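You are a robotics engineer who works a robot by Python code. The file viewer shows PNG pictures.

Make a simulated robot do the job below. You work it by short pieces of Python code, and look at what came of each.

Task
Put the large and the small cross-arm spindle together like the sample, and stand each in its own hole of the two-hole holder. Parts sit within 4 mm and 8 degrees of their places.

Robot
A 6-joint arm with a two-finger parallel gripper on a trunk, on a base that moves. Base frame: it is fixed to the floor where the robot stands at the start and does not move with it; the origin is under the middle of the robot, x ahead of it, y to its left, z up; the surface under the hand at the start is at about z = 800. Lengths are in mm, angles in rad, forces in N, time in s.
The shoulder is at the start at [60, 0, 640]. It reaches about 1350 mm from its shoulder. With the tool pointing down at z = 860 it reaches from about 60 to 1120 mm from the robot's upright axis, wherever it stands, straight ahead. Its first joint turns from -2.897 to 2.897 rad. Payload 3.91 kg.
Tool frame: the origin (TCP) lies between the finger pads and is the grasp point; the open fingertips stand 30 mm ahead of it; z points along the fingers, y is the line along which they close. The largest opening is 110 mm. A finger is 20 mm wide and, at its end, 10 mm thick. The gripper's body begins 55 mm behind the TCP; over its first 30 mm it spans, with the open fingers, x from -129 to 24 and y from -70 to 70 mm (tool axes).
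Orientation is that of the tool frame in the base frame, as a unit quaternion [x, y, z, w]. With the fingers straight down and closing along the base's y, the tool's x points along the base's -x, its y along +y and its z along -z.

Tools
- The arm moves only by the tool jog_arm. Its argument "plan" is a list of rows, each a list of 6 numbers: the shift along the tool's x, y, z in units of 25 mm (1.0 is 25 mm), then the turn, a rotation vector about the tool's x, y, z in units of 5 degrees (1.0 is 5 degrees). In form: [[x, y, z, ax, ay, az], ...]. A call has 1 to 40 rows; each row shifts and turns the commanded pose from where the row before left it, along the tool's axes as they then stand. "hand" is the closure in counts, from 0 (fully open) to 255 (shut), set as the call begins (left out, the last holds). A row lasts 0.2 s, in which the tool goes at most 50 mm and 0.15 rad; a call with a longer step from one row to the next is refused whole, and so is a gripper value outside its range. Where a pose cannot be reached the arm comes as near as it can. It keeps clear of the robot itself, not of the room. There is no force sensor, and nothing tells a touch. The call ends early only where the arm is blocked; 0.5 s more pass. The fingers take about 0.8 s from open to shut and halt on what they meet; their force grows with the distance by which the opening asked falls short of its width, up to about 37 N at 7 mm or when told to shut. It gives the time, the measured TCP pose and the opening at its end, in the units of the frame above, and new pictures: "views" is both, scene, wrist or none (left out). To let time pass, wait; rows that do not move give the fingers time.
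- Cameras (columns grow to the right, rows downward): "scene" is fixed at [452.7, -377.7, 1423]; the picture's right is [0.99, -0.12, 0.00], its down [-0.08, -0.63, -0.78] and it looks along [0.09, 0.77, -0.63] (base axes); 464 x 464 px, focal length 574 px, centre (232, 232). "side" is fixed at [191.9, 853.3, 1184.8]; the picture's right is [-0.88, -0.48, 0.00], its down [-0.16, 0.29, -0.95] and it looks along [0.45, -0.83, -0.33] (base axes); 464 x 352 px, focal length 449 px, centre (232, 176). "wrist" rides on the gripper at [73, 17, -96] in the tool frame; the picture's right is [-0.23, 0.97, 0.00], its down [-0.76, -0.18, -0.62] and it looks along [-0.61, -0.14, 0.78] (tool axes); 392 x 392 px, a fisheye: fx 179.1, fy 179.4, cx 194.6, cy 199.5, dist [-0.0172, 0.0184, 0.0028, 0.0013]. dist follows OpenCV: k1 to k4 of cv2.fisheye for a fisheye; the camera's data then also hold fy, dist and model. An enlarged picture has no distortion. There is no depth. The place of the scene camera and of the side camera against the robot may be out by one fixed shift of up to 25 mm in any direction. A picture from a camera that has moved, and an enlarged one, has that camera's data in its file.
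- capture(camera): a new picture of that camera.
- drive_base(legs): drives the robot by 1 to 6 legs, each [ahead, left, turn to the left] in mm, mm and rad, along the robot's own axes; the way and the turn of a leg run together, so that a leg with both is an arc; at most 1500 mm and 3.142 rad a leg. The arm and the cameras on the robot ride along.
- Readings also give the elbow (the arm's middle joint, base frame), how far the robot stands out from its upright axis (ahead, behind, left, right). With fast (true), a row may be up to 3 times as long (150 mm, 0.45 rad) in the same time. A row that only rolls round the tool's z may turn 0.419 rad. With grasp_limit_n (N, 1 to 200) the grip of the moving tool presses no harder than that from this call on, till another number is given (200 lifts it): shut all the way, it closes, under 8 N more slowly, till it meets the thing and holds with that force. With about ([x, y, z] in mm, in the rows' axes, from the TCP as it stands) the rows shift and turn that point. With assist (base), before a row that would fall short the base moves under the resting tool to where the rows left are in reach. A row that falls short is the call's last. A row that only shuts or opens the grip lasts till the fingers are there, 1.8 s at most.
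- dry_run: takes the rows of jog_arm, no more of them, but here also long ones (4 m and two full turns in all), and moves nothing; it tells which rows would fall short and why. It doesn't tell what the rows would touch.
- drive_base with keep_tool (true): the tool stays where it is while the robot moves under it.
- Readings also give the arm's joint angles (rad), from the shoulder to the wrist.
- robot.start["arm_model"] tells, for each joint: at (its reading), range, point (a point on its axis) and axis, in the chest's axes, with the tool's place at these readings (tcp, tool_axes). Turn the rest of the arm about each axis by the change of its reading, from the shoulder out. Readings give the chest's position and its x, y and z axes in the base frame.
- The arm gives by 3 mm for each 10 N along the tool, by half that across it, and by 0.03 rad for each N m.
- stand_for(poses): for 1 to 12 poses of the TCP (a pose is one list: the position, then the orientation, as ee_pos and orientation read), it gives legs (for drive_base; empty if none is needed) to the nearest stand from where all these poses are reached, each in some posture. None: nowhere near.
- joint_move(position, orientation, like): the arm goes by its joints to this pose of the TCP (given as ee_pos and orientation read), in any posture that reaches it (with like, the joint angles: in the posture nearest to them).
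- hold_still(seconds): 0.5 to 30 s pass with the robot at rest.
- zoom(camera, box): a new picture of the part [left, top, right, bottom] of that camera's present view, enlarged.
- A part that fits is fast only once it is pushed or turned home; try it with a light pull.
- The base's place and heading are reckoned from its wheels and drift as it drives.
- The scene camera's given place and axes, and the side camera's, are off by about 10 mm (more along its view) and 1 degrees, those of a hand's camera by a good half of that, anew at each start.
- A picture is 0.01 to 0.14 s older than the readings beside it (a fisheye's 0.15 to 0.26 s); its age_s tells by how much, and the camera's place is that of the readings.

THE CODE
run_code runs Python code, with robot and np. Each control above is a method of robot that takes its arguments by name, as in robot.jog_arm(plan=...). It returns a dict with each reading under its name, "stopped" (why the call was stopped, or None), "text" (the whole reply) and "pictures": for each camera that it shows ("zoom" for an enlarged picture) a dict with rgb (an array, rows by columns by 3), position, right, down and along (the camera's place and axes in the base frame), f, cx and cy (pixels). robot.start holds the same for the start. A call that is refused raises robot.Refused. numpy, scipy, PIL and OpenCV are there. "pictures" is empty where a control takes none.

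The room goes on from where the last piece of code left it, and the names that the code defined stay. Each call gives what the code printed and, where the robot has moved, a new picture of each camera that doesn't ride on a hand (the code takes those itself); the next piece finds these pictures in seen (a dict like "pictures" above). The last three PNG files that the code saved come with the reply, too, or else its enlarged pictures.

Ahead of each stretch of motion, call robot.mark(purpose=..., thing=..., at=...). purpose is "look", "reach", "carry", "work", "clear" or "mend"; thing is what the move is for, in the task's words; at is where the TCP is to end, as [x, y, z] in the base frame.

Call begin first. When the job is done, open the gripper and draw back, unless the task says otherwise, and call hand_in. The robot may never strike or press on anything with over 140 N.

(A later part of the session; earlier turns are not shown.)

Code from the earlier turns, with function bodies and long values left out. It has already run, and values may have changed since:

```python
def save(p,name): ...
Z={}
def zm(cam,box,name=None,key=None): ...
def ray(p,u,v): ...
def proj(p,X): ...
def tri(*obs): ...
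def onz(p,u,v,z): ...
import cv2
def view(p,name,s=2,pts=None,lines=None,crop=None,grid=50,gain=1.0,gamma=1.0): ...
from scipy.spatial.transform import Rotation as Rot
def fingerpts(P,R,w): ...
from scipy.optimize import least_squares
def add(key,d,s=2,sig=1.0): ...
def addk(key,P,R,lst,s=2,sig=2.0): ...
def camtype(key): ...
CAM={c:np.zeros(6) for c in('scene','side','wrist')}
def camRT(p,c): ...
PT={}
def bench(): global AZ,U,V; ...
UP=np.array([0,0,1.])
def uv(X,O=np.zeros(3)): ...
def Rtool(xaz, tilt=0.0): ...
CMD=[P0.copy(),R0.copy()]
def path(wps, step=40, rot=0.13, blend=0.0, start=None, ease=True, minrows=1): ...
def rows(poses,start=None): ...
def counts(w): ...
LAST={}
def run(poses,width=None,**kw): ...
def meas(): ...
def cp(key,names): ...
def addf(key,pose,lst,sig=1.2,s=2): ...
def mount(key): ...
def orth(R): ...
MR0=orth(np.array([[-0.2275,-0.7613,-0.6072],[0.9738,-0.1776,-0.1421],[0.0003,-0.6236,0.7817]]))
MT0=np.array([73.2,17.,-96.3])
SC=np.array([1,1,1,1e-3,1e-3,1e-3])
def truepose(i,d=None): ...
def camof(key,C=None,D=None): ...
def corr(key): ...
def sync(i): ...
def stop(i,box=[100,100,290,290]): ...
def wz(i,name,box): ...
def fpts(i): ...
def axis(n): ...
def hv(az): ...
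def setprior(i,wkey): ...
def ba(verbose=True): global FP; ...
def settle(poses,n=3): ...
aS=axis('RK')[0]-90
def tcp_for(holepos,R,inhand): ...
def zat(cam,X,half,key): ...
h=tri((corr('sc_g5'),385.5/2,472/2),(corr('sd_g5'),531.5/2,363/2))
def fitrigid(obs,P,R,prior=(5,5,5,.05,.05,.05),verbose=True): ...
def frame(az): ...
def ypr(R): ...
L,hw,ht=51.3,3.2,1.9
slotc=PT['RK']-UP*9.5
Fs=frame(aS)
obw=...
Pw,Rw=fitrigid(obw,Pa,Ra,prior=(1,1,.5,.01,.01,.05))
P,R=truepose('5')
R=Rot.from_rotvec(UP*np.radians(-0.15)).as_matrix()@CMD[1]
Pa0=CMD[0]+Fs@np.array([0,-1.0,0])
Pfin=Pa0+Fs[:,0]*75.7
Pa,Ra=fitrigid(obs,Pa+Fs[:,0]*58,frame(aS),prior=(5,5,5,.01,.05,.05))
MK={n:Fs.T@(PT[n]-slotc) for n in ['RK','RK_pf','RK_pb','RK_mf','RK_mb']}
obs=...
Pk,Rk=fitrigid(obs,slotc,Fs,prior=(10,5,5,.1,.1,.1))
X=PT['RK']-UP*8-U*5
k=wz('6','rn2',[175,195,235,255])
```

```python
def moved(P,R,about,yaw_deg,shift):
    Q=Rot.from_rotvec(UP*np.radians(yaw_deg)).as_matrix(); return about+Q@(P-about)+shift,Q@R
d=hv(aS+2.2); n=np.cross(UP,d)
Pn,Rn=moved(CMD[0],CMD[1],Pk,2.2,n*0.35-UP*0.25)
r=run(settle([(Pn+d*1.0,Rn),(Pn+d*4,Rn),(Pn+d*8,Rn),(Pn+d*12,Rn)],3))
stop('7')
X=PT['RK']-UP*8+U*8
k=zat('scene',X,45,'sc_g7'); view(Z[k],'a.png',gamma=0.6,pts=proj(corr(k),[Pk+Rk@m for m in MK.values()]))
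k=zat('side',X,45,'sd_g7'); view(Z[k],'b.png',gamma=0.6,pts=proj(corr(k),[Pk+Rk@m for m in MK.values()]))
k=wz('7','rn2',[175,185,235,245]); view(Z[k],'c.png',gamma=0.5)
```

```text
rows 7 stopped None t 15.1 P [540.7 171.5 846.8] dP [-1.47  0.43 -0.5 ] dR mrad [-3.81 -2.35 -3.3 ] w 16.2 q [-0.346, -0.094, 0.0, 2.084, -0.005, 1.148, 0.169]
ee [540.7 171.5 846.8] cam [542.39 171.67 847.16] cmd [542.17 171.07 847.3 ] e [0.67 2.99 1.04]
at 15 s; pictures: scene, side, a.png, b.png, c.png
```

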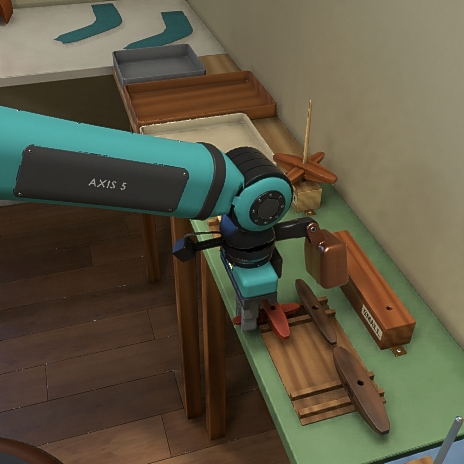

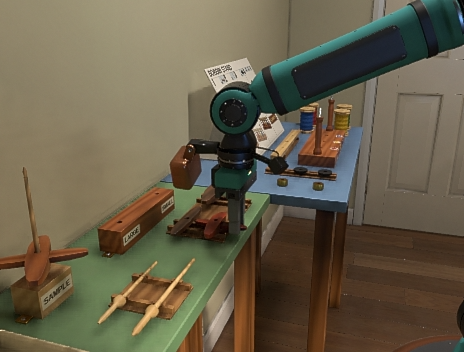

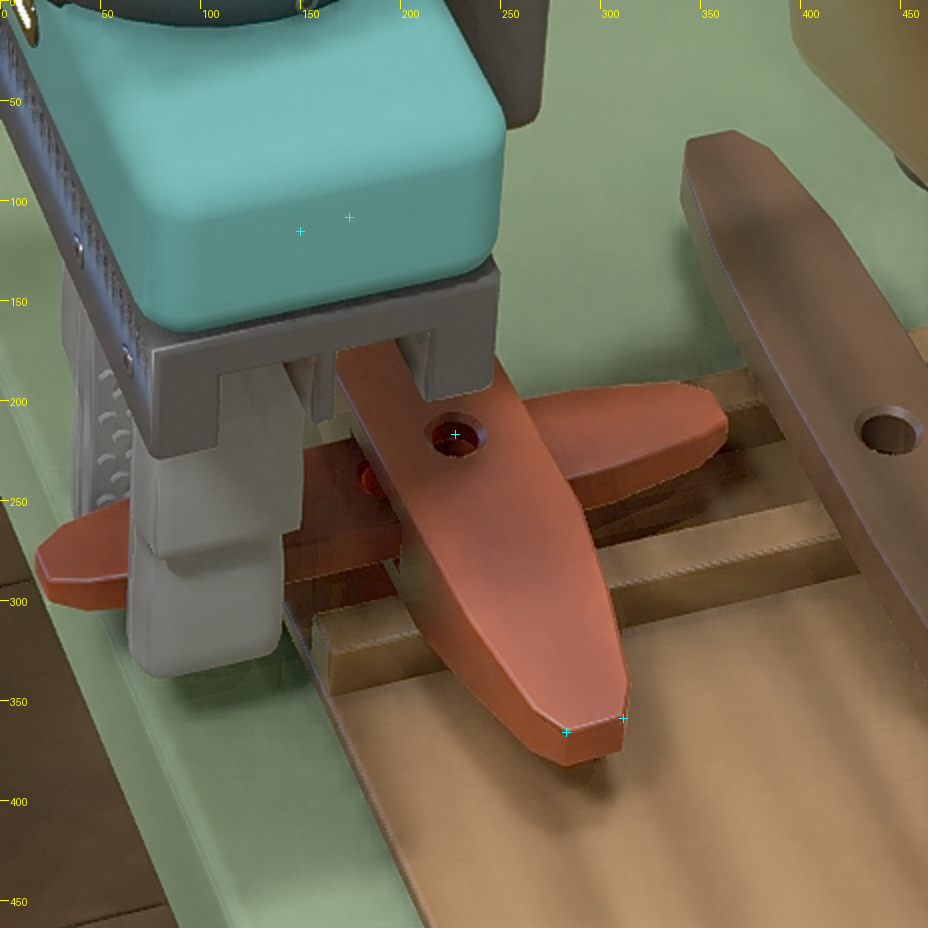

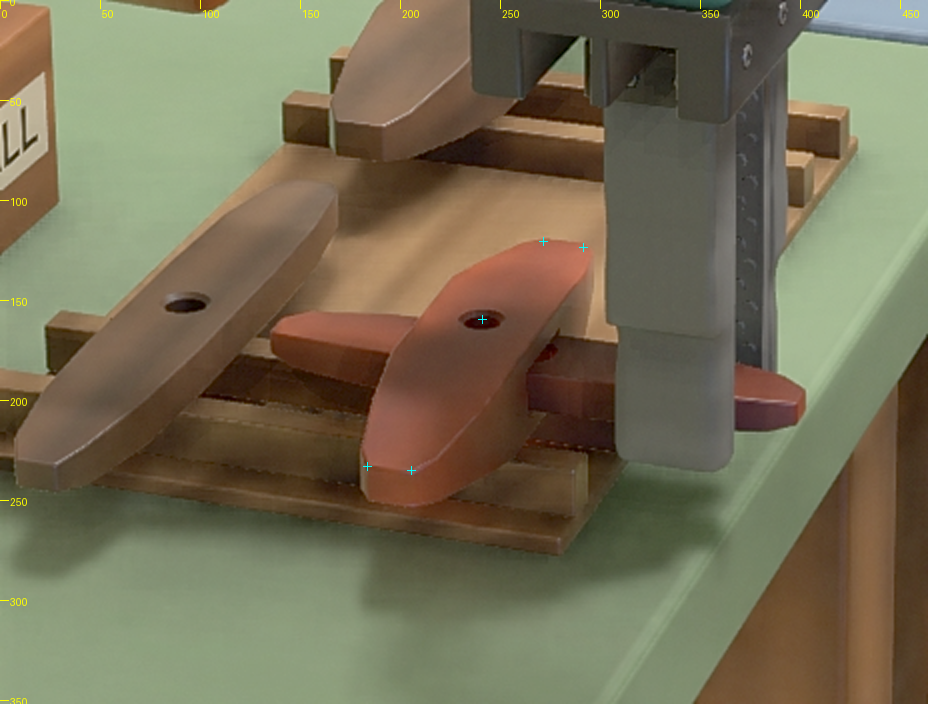

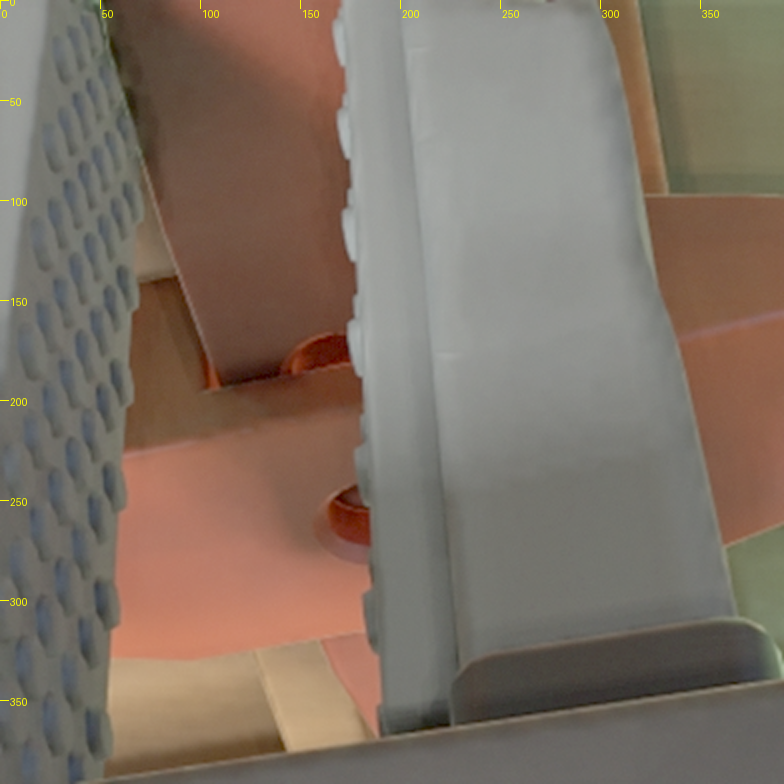

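```python
obs=[('sc_g7',(L,hw,ht),(713,390)),('sc_g7',(L,-hw,ht),(728,422)),('sc_g7',(L,-hw,-ht),(726,444)),('sc_g7',(-L,hw,ht),(35,552)),('sc_g7',(-L,-hw,ht),(47,579)),('sc_g7',(-L,-hw,-ht),(48,601)),
('sd_g7',(L,hw,ht),(271,335)),('sd_g7',(L,hw,-ht),(272,355)),('sd_g7',(-L,hw,ht),(797,404)),('sd_g7',(-L,hw,-ht),(797,424)),('sd_g7',(-L,-hw,ht),(805,392))]
Pa,Ra=fitrigid(obs,Pa+d*12,frame(aS+2.2),prior=(5,5,5,.01,.05,.05))
rel=frame(ypr(Rk)[0]).T@(Pa-Pk); print(rel,ypr(Ra))
rem=-rel[0]; print(rem)
if 9<rem<12:
    r=run(settle([(CMD[0]+d*rem*f,CMD[1]) for f in (0.25,0.55,0.85,1)],3))
    stop('8')
    X=PT['RK']-UP*8+U*8
    k=zat('scene',X,45,'sc_g8'); view(Z[k],'a.png',gamma=0.6,pts=proj(corr(k),[Pk+Rk@m for m in MK.values()]))
    k=zat('side',X,45,'sd_g8'); view(Z[k],'b.png',gamma=0.6,pts=proj(corr(k),[Pk+Rk@m for m in MK.values()]))
    k=wz('8','rn2',[175,185,235,245]); view(Z[k],'c.png',gamma=0.5)
```

```text
res [-2.9  1.5 -1.7  0.6 -1.7 -1.2  0.7 -1.2  1.7  1.3  1.1 -0.4  0.8 -0.2  0.6 -1.1 -0.9  0.8 -1.   0.2 -0.2 -0.5] sd [0.13 0.15 0.13 6.96 2.88 3.06]
[-10.57   0.23   0.36] [11.04 -0.02 -0.05]
10.569090919496816
rows 7 stopped None t 16.6 P [552.  173.2 845. ] dP [-0.54  0.06 -2.3 ] dR mrad [-3.81 -2.35 -3.3 ] w 16.2 q [-0.342, -0.075, 0.0, 2.066, -0.005, 1.148, 0.168]
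ee [552.  173.2 845. ] cam [554.29 172.6  845.13] cmd [552.54 173.14 847.3 ] e [-0.09  0.87  0.98]
at 17 s; pictures: scene, side, a.png, b.png, c.png
```

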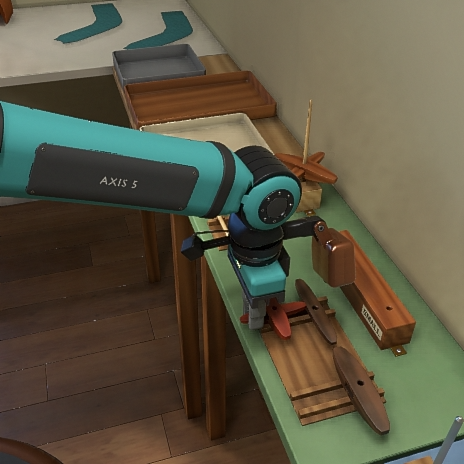

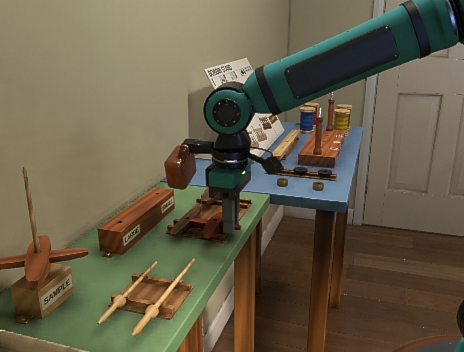

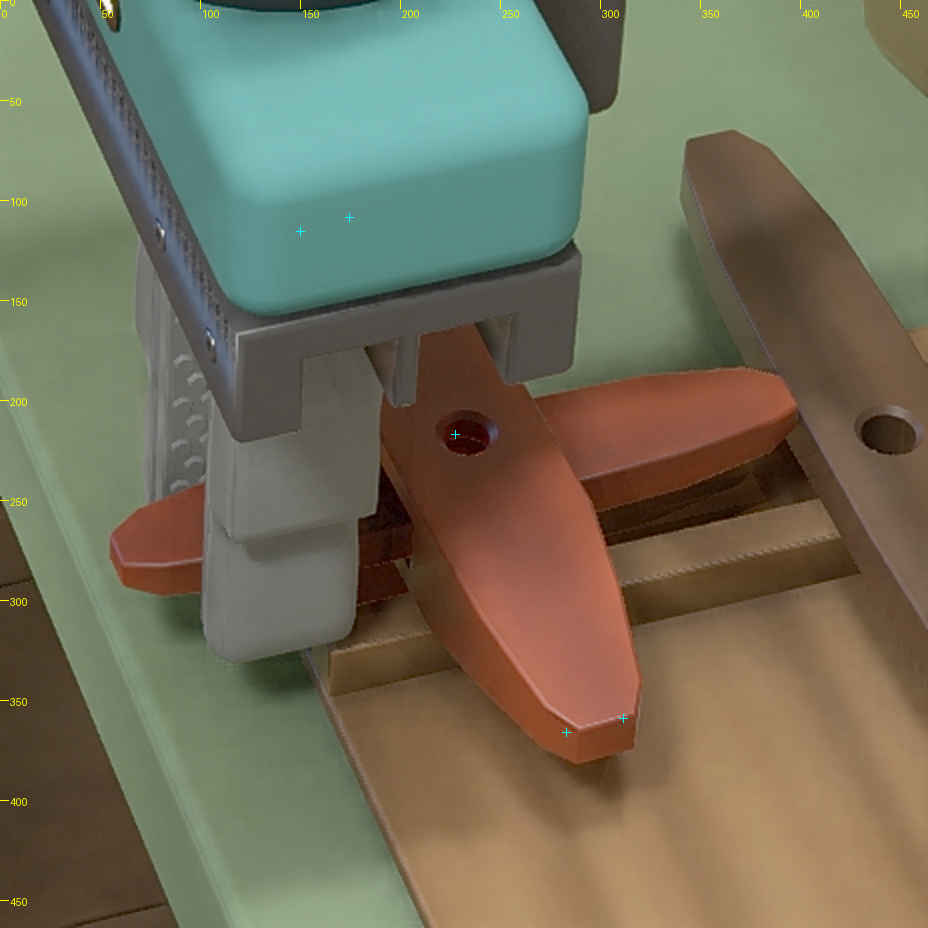

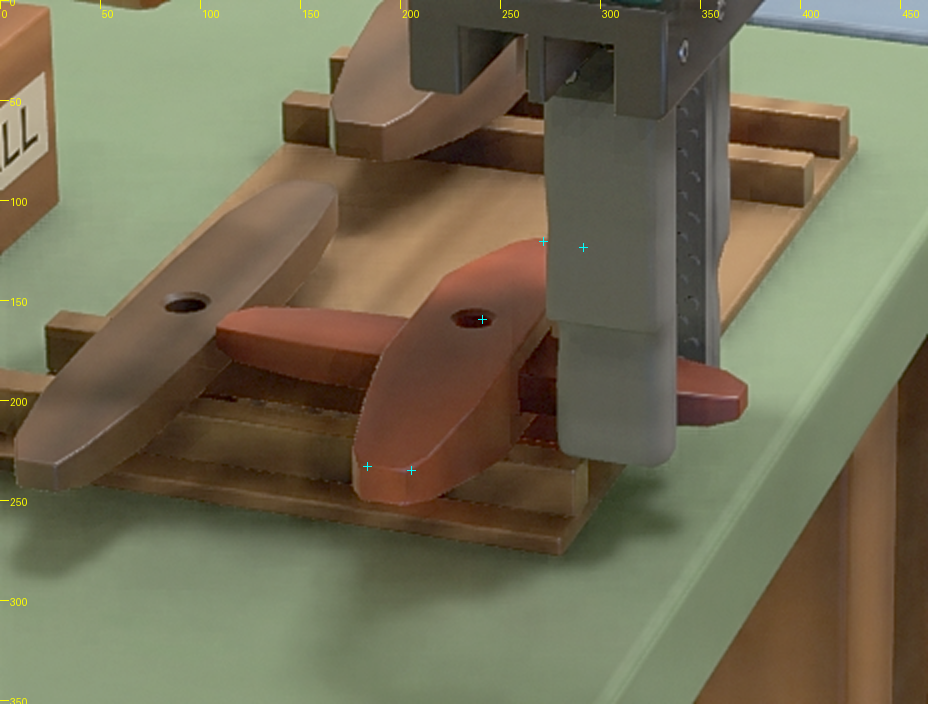

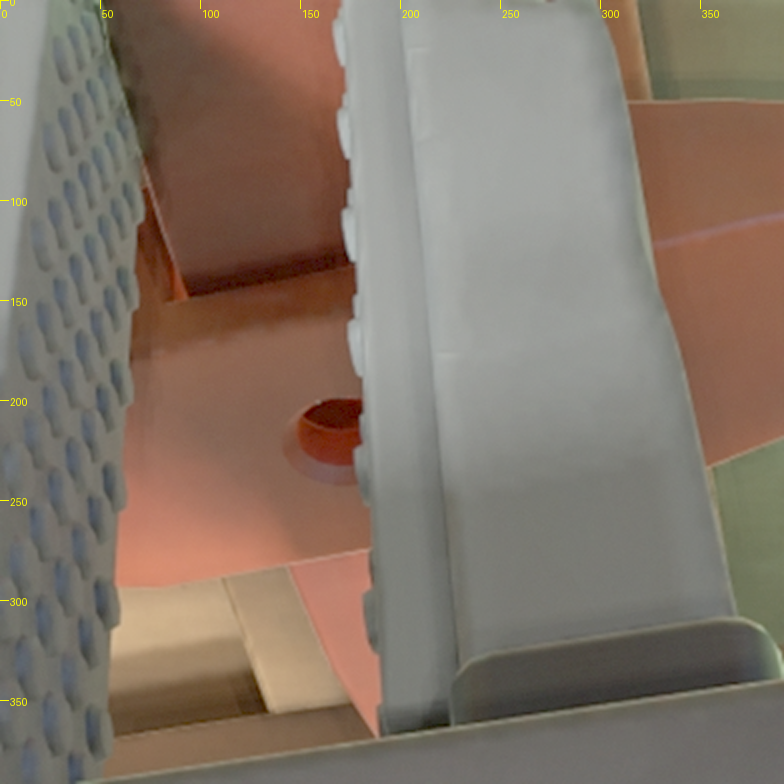

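```python
obs=[('sc_g8',(L,hw,ht),(782,376)),('sc_g8',(L,-hw,ht),(798,408)),('sc_g8',(-L,hw,ht),(110,539)),('sc_g8',(-L,-hw,ht),(122,565)),('sc_g8',(-L,-hw,-ht),(123,587)),
('sd_g8',(L,hw,ht),(217,330)),('sd_g8',(L,hw,-ht),(218,349)),('sd_g8',(-L,hw,ht),(739,398)),('sd_g8',(-L,hw,-ht),(739,418)),('sd_g8',(-L,-hw,ht),(747,386))]
Pa,Ra=fitrigid(obs,Pa+d*10.5,frame(aS+2.2),prior=(5,5,5,.01,.05,.05))
obs=[('sc_g8',MK['RK'],(467,433)),('sc_g8',MK['RK_mf'],(579,729)),('sc_g8',MK['RK_mb'],(635,715)),('sd_g8',MK['RK'],(473,318)),('sd_g8',MK['RK_pf'],(404,470)),('sd_g8',MK['RK_pb'],(357,467))]
Pk,Rk=fitrigid(obs,Pk,frame(12),prior=(10,5,5,.01,.01,.1))
rel=frame(ypr(Rk)[0]).T@(Pa-Pk); print(rel,ypr(Ra),ypr(Rk),Fs.T@(Pk-slotc),Fs.T@(Pa-slotc))
k=zat('scene',Pk+UP*9,12,'sc_g8b'); view(Z[k],'a.png',gamma=0.45)
k=zat('scene',Pa+Ra[:,0]*L,20,'sc_g8c'); view(Z[k],'b.png',gamma=0.5)
```

```text
res [-3.   0.7 -2.1 -0.2  0.3 -1.6  1.6  1.3  0.9 -0.4  0.7 -0.2  0.5 -0.6 -0.6  0.8 -0.6  0.2  0.2 -0.4] sd [0.12 0.14 0.12 6.91 2.74 2.86]
res [ 0.2 -0.2 -0.3 -0.2  0.3  0.3  0.1  0.3 -0.5 -0.1  0.7  0. ] sd [0.12 0.24 0.14 4.61 6.72 3.25]
[-1.2   0.22 -0.07] [11.3   0.02  0.  ] [12.    0.05 -0.11] [ 6.44 -0.14 -0.12] [ 5.23  0.02 -0.18]
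at 17 s; pictures: a.png, b.png
```

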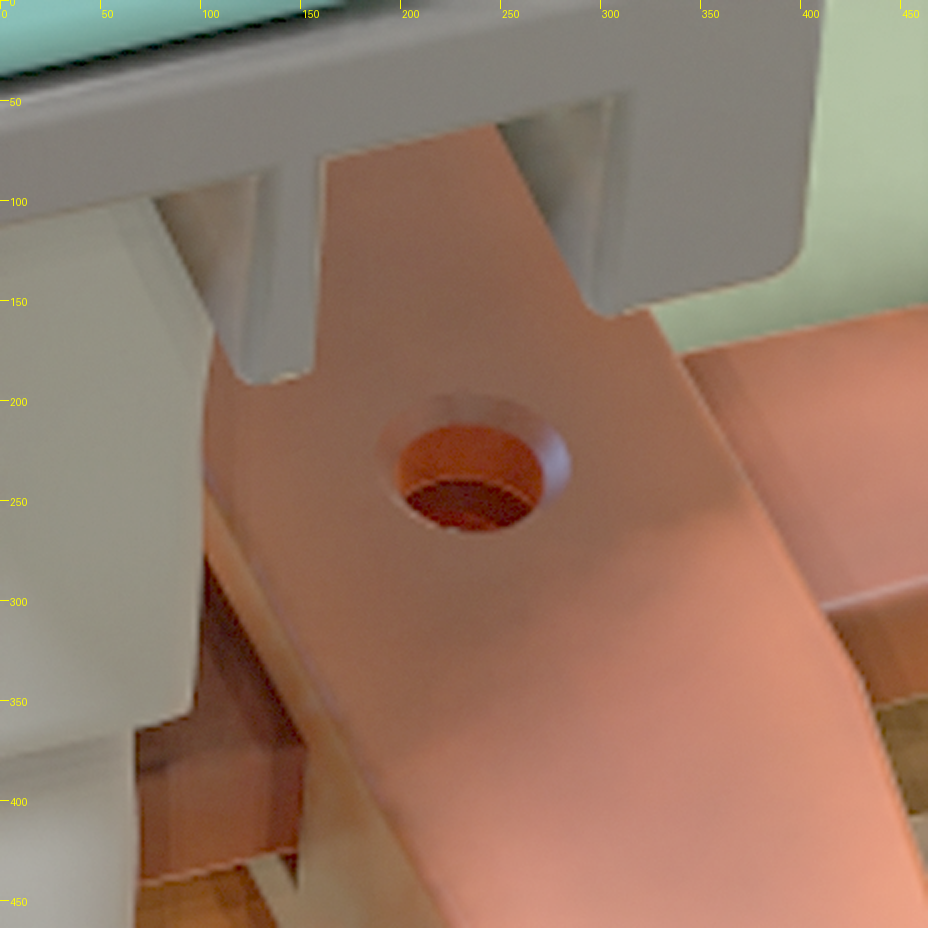

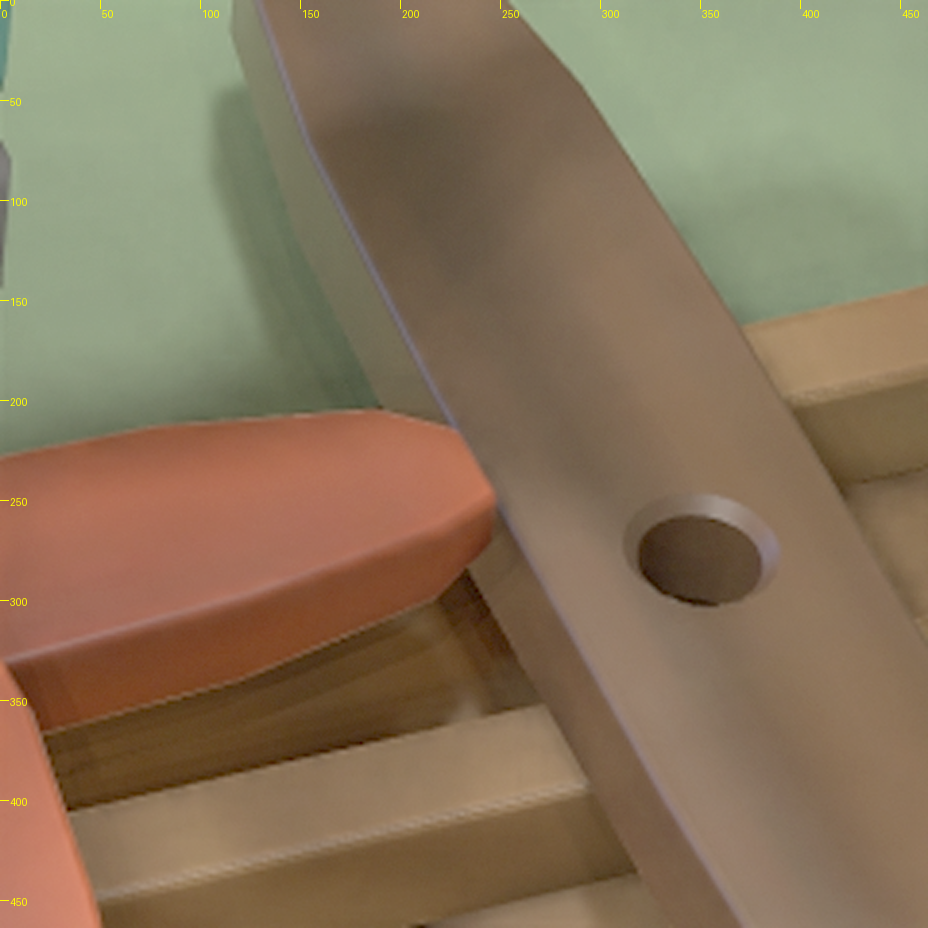

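```python
r=run(settle([(CMD[0]+d*1.15,CMD[1])],3))
stop('9')
zm('scene',[int(x) for x in [0,0,10,10]]) if False else None
X=PT['RK']-UP*8+U*8
k=zat('scene',X,45,'sc_g9'); view(Z[k],'a.png',gamma=0.6,pts=proj(corr(k),[Pk+Rk@m for m in MK.values()]))
k=zat('side',X,45,'sd_g9'); view(Z[k],'b.png',gamma=0.6,pts=proj(corr(k),[Pk+Rk@m for m in MK.values()]))
k=zat('scene',Pk+UP*9,12,'sc_g9b'); view(Z[k],'c.png',gamma=0.45)
def flow(k1,k2,pt,h=14):
    a=cv2.cvtColor(Z[k1]['rgb'],cv2.COLOR_RGB2GRAY).astype(np.float32); b=cv2.cvtColor(Z[k2]['rgb'],cv2.COLOR_RGB2GRAY).astype(np.float32)
    p0=np.array([[pt]],np.float32)/2
    p1,st,er=cv2.calcOpticalFlowPyrLK(a.astype(np.uint8),b.astype(np.uint8),p0,None,winSize=(2*h+1,2*h+1),maxLevel=1)
    return (p1-p0)[0,0]*2
print('thick',flow('sc_g8','sc_g9',(605,722)),'thin near tip',flow('sc_g8','sc_g9',(118,560)),'BN',flow('sc_g8','sc_g9',(888,430)))
```

```text
rows 4 stopped None t 17.5 P [553.8 175.6 846. ] dP [ 0.14  2.24 -1.3 ] dR mrad [-3.81 -2.35 -3.3 ] w 16.2 q [-0.342, -0.073, 0.0, 2.065, -0.005, 1.147, 0.168]
ee [553.8 175.6 846. ] cam [554.65 174.81 847.  ] cmd [553.66 173.36 847.3 ] e [-0.5   1.3   1.66]
thick [-2.47 -0.47] thin near tip [ 5.04 -1.79] BN [ 2.52 -0.82]
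at 18 s; pictures: scene, side, a.png, b.png, c.png
```

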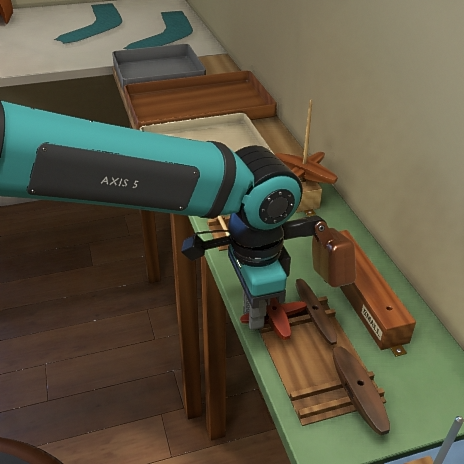

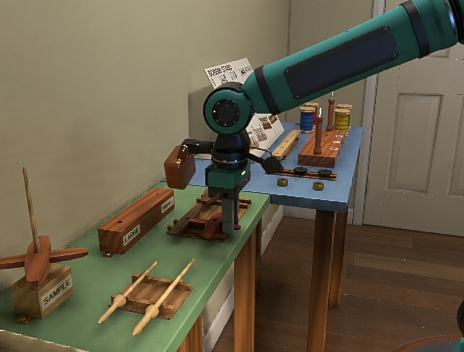

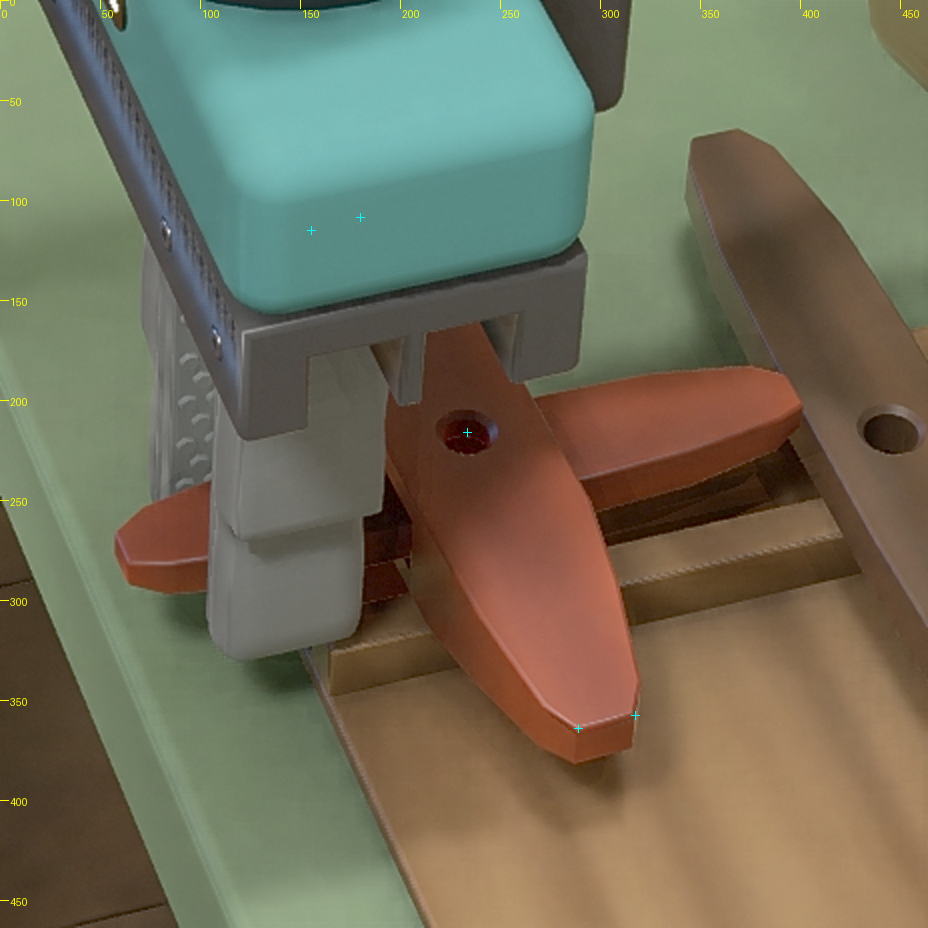

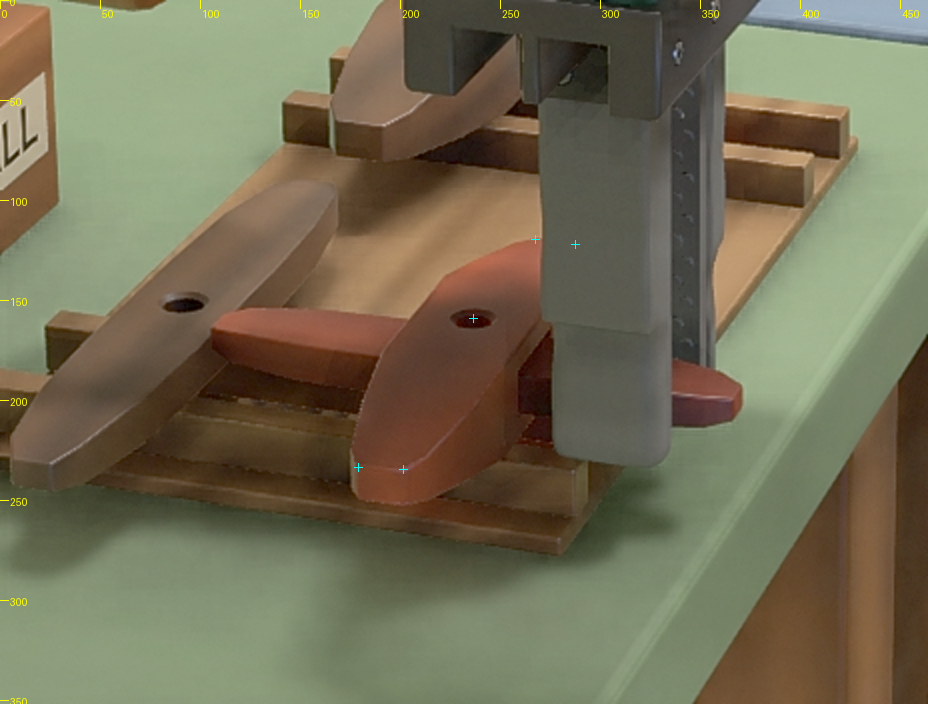

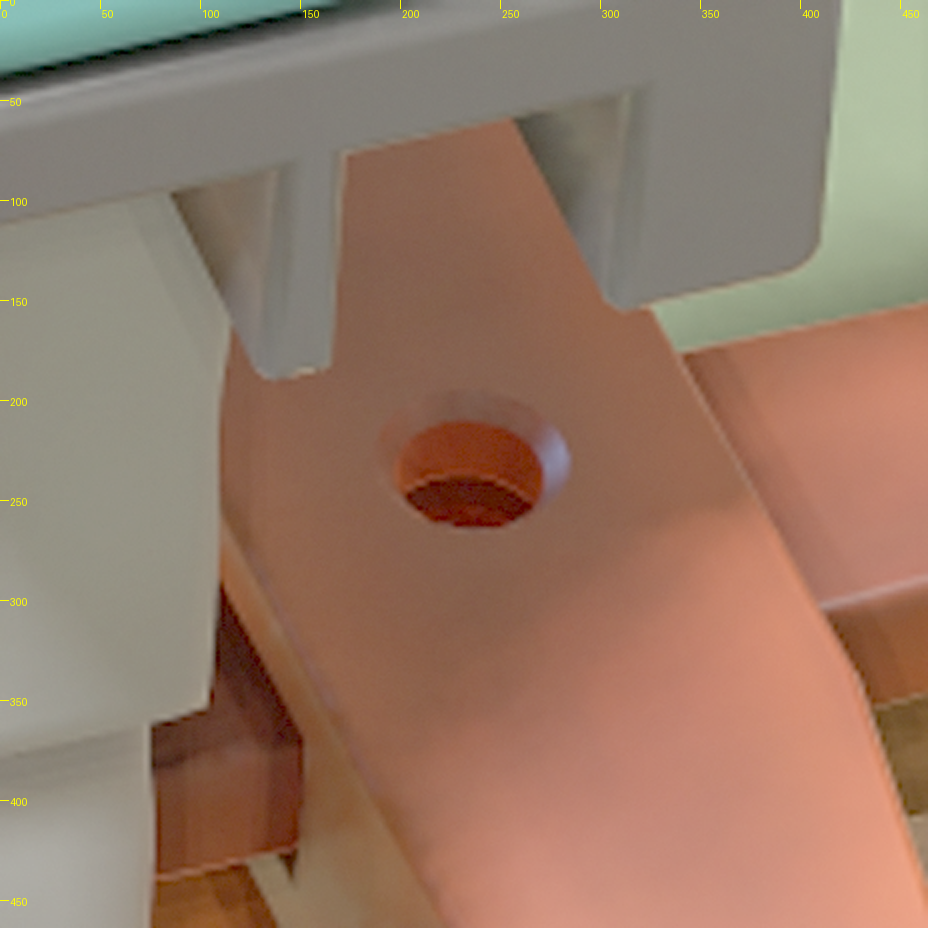

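```python
Pa=Pa+d*0.75
print('implied TCP - CMD',Pa+UP*4.05-CMD[1]@np.array([-31.6,0.2,20.3])-CMD[0])
RKpose=(Pk.copy(),Rk.copy())
k=zat('scene',PT['BN'],48,'sc_bn'); view(Z[k],'a.png',gamma=0.6,pts=cp(k,['BN','BN_pf','BN_pb','BN_mf','BN_mb']))
k=zat('side',PT['BN'],39,'sd_bn'); view(Z[k],'b.png',gamma=0.6,pts=cp(k,['BN','BN_pf','BN_pb','BN_mf','BN_mb']))
```

```text
implied TCP - CMD [-0.39  0.77  0.15]
at 18 s; pictures: a.png, b.png
```

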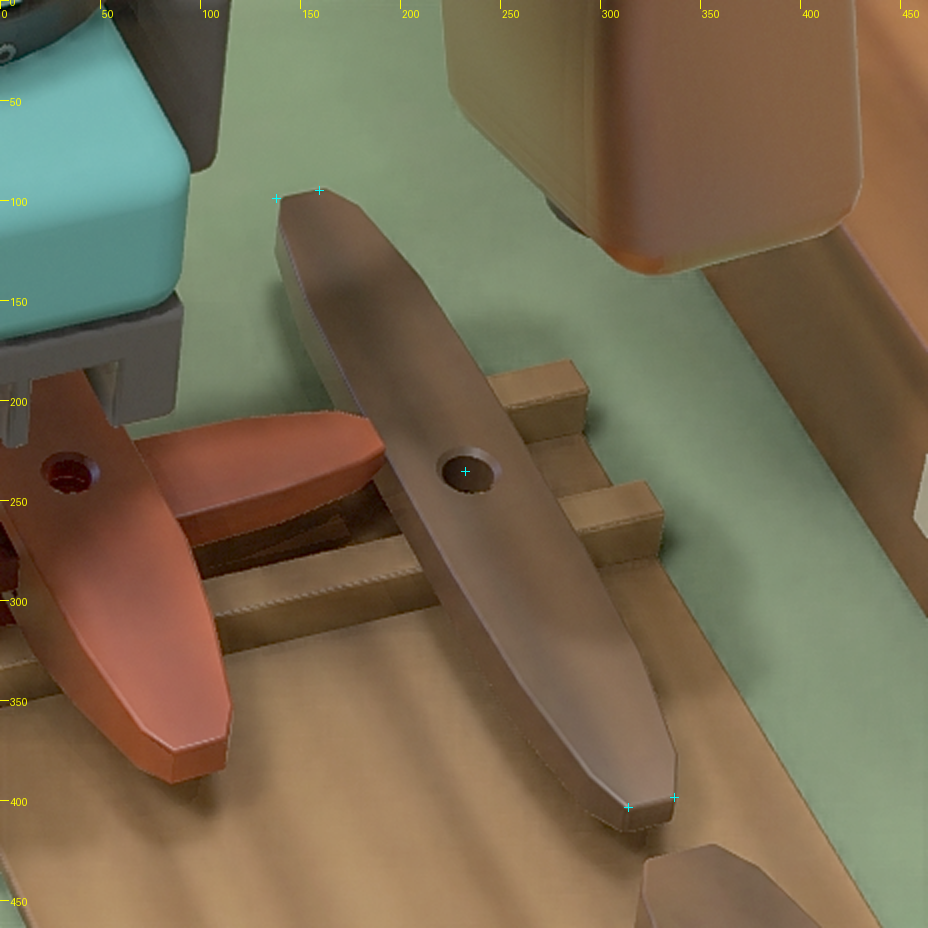

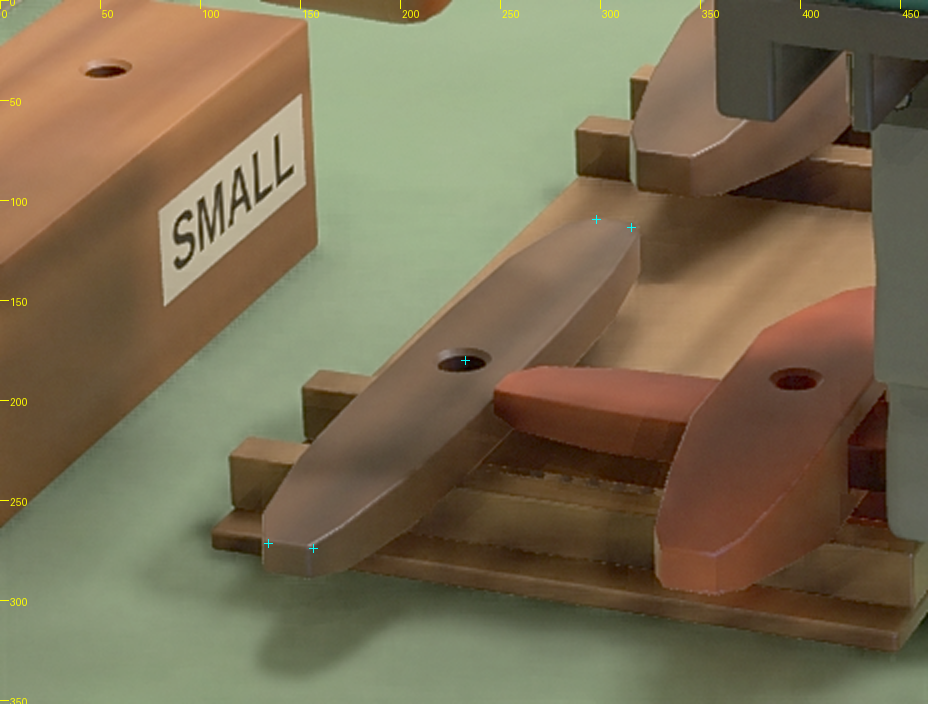

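```python
CMD[0]=CMD[0]+np.array([-0.3,0.6,0.1])
aBN=100.1; BNc=PT['BN']+0.45*U
Rg=Rtool(aBN+180); g=BNc-31*hv(aBN)+U*0.9; g[2]=842
robot.mark(purpose='clear',thing='thin arm of the small spindle',at=[float(x) for x in CMD[0]+UP*35])
run([tuple(CMD)],width=40)
robot.mark(purpose='reach',thing='thin arm of the large spindle',at=[float(x) for x in g])
a=CMD[0].copy(); a[2]=884; b=g.copy(); b[2]=884
ps=path([(a,CMD[1]),(b,Rg),(g,Rg)],step=30,rot=0.14,blend=12)
for P,R in ps: print(uv(P),ypr(R)[0].round(1))
r=run(settle(ps))
stop('10')
k=wz('10','bn',[135,135,245,245]); view(Z[k],'a.png',gamma=0.6,pts=proj(corr(k),[PT[n]+0.45*U for n in['BN','BN_mf','BN_mb']]))
k=zat('scene',g-UP*25,39,'sc_g10'); view(Z[k],'b.png',gamma=0.6,pts=proj(corr(k),fpts('10')))
k=zat('side',g-UP*25,45,'sd_g10'); view(Z[k],'c.png',gamma=0.6,pts=proj(corr(k),fpts('10')))
```

```text
rows 1 stopped None t 18.1 P [553.6 175.2 845.8] dP [ 0.24  1.24 -1.6 ] dR mrad [-3.81 -2.35 -3.3 ] w 39.8 q [-0.342, -0.073, 0.0, 2.066, -0.005, 1.148, 0.166]
[575.58  71.99 856.98] -169.7
[575.71  71.94 876.14] -169.6
[583.22  68.81 884.  ] -162.5
[591.4   65.41 884.  ] -154.8
[599.57  62.01 884.  ] -147.1
[607.74  58.62 884.  ] -139.5
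[615.91  55.22 884.  ] -131.8
[624.08  51.82 884.  ] -124.1
[632.25  48.42 884.  ] -116.4
[640.42  45.02 884.  ] -108.7
[648.59  41.63 884.  ] -101.0
[656.76  38.23 884.  ] -93.3
[664.93  34.83 884.  ] -85.7
[671.05  32.28 870.75] -79.9
[671.05  32.28 851.58] -79.9
[671.05  32.28 842.  ] -79.9
rows 19 stopped None t 22.1 P [653.  151.8 841.7] dP [-1.4 -0.2 -0.3] dR mrad [-0.25  2.82 -4.95] w 39.8 q [-0.253, 0.075, 0.0, 1.911, -0.003, 1.154, -1.487]
ee [653.  151.8 841.7] cam [653.34 151.92 840.98] cmd [654.4 152.  842. ] e [-3.91 -0.75 -2.28]
at 22 s; pictures: scene, side, a.png, b.png, c.png
```

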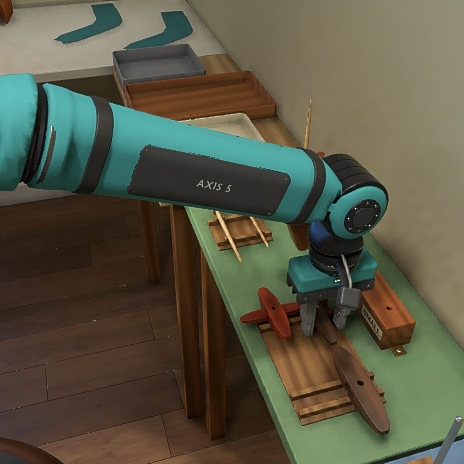

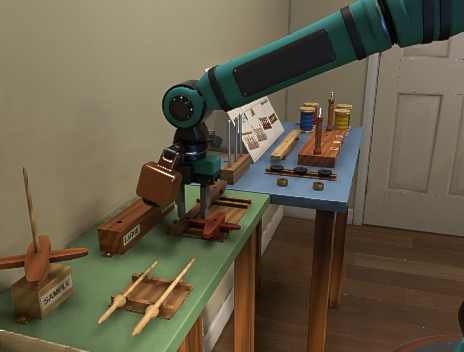

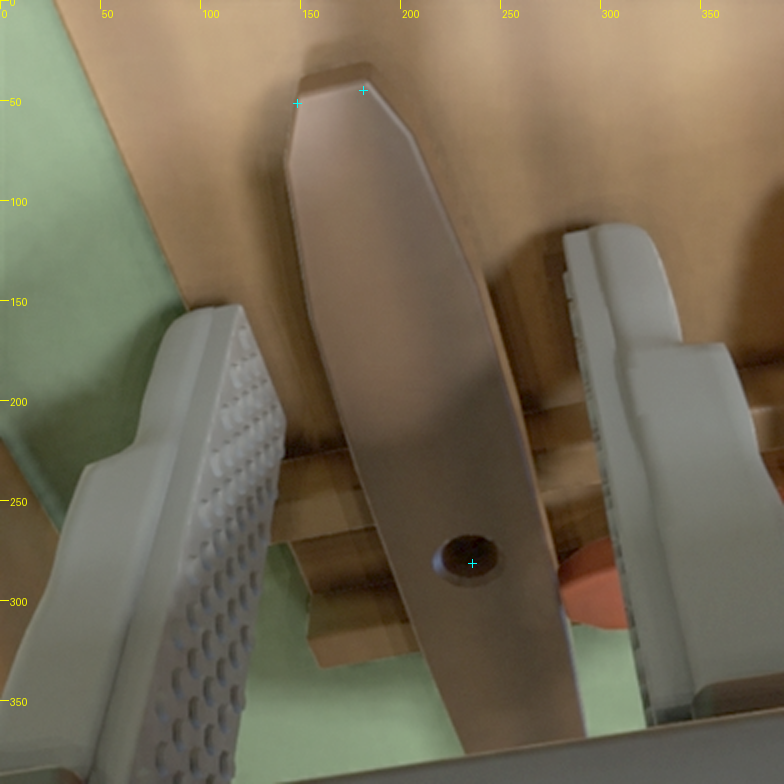

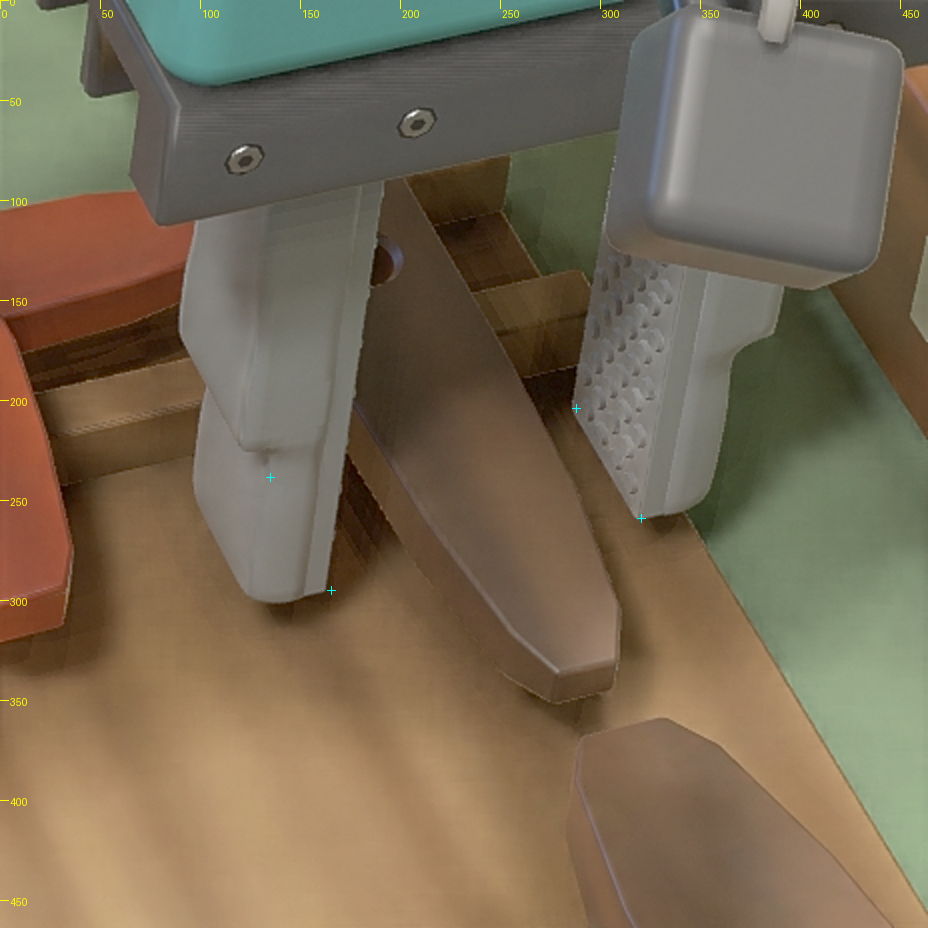

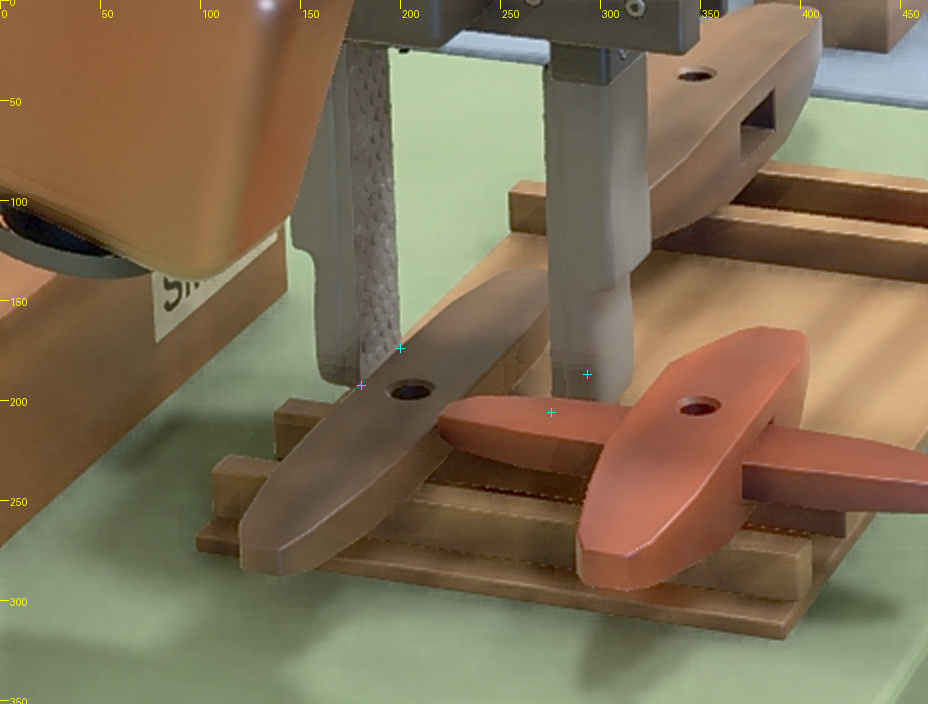

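```python
def inhand_plane(key,u,v,ztool):
    # point of the wrist picture on the plane z=ztool of the tool frame
    c=CAM['wrist']; Rm=MR0@Rot.from_rotvec(c[3:]).as_matrix(); T=MT0+MR0@c[:3]; p=Z[key]
    d=Rm@np.array([(u/2-p['cx'])/p['f'],(v/2-p['cy'])/p['f'],1]); return T+d*(ztool-T[2])/d[2]
zt=842-PT['BN'][2]
print([inhand_plane('w10_bn',*q) for q in[(469,561,zt),(369,82,zt+2.4),(299,95,zt+2.4)]])
run([tuple(CMD)],width=0)
print(LAST['width'])
aS2=axis('BK')[0]-90; Fs2=frame(aS2); 
slot2=PT['BK'].copy(); slot2[2]=np.mean([PT[n][2] for n in['BKs_tp','BKs_bp','BKs_tm','BKs_bm']])
print(aS2,slot2,PT['BK'],PT['BN'],[Fs2.T@(PT[n]-slot2) for n in['BKs_tp','BKs_bp','BKs_tm','BKs_bm']])
```

```text
[array([-30.63,   0.1 ,  18.77]), array([36.68,  3.86, 21.17]), array([37.03, -3.65, 21.17])]
rows 1 stopped None t 23.0 P [653.3 151.8 841.5] dP [-1.1 -0.2 -0.5] dR mrad [-4.6   3.85  0.69] w 20.2 q [-0.253, 0.077, 0.0, 1.911, -0.003, 1.154, -1.494]
20.2
10.594067608314845 [671.18  33.7  824.75] [671.18  33.7  835.94] [647.64 182.28 823.23] [array([-14.75,  12.03,   5.39]), array([-14.89,  11.95,  -5.09]), array([-14.59, -11.29,   5.04]), array([-14.87, -11.93,  -5.33])]
at 23 s; pictures: scene, side
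```

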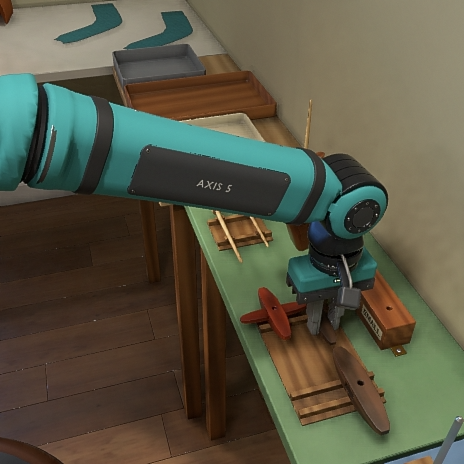

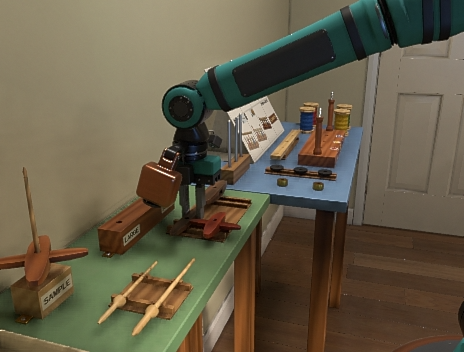

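```python
CMD[0]=CMD[0]-U*0.6
INH=np.array([-30.6,0.1,18.8])
Rins=Rtool(aS2+180-0.3)
hole_final=slot2.copy(); hole_final[2]=PT['BN'][2]+6.15
Pfin=tcp_for(hole_final,Rins,INH); Ppre=Pfin-hv(aS2)*(14.7+12+67.5)
robot.mark(purpose='carry',thing='thin arm of the large spindle',at=[float(x) for x in Ppre])
up0=CMD[0]+UP*40+U*5; up1=Ppre.copy(); up1[2]=up0[2]
ps=path([(up0,CMD[1]),(up1-hv(aS2)*6,Rins),(Ppre,Rins)],step=30,blend=14)
for P,R in ps: print(uv(P),uv(P+R@np.array([-98,0,28])))
r=run(settle(ps))
stop('11')
X=CMD[0]+CMD[1]@np.array([-45,0,22])
k=zat('scene',X,66,'sc_g11'); view(Z[k],'a.png',gamma=0.6)
k=zat('side',X,52,'sd_g11'); view(Z[k],'b.png',gamma=0.6)
k=wz('11','bn',[155,140,245,240]); view(Z[k],'c.png',gamma=0.6)
```

```text
[671.61  32.28 851.31] [671.99 130.28 823.31]
[673.91  32.26 869.94] [674.32 130.26 841.94]
[666.55  24.66 882.  ] [676.68 122.13 854.  ]
[655.66  15.32 882.  ] [677.58 110.84 854.  ]
[644.78   5.98 882.  ] [678.15  98.13 854.  ]
[633.89  -3.35 882.  ] [678.23  84.04 854.  ]
[623.   -12.69 882.  ] [677.65  68.66 854.  ]
[612.12 -22.02 882.  ] [676.26  52.07 854.  ]
[601.23 -31.36 882.  ] [673.91  34.38 854.  ]
[590.34 -40.69 882.  ] [670.48  15.71 854.  ]
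[579.46 -50.03 882.  ] [665.86  -3.79 854.  ]
[568.57 -59.37 882.  ] [659.96 -23.99 854.  ]
[557.68 -68.7  882.  ] [652.7  -44.71 854.  ]
[546.79 -78.04 882.  ] [644.03 -65.78 854.  ]
[537.28 -87.11 875.95] [635.28 -86.46 847.95]
[539.92 -87.65 857.42] [637.92 -87.7  829.42]
[541.56 -87.64 848.18] [639.56 -87.69 820.18]
rows 20 stopped None t 27.1 P [548.2   9.8 847.3] dP [-0.3  -1.02 -0.88] dR mrad [-2.17  1.81  2.56] w 20.2 q [-0.023, -0.131, 0.0, 2.121, -0.003, 1.154, -0.159]
ee [548.2   9.8 847.3] cam [549.82   9.97 847.14] cmd [548.5   10.82 848.18] e [-1.12  1.86  1.87]
at 27 s; pictures: scene, side, a.png, b.png, c.png
```

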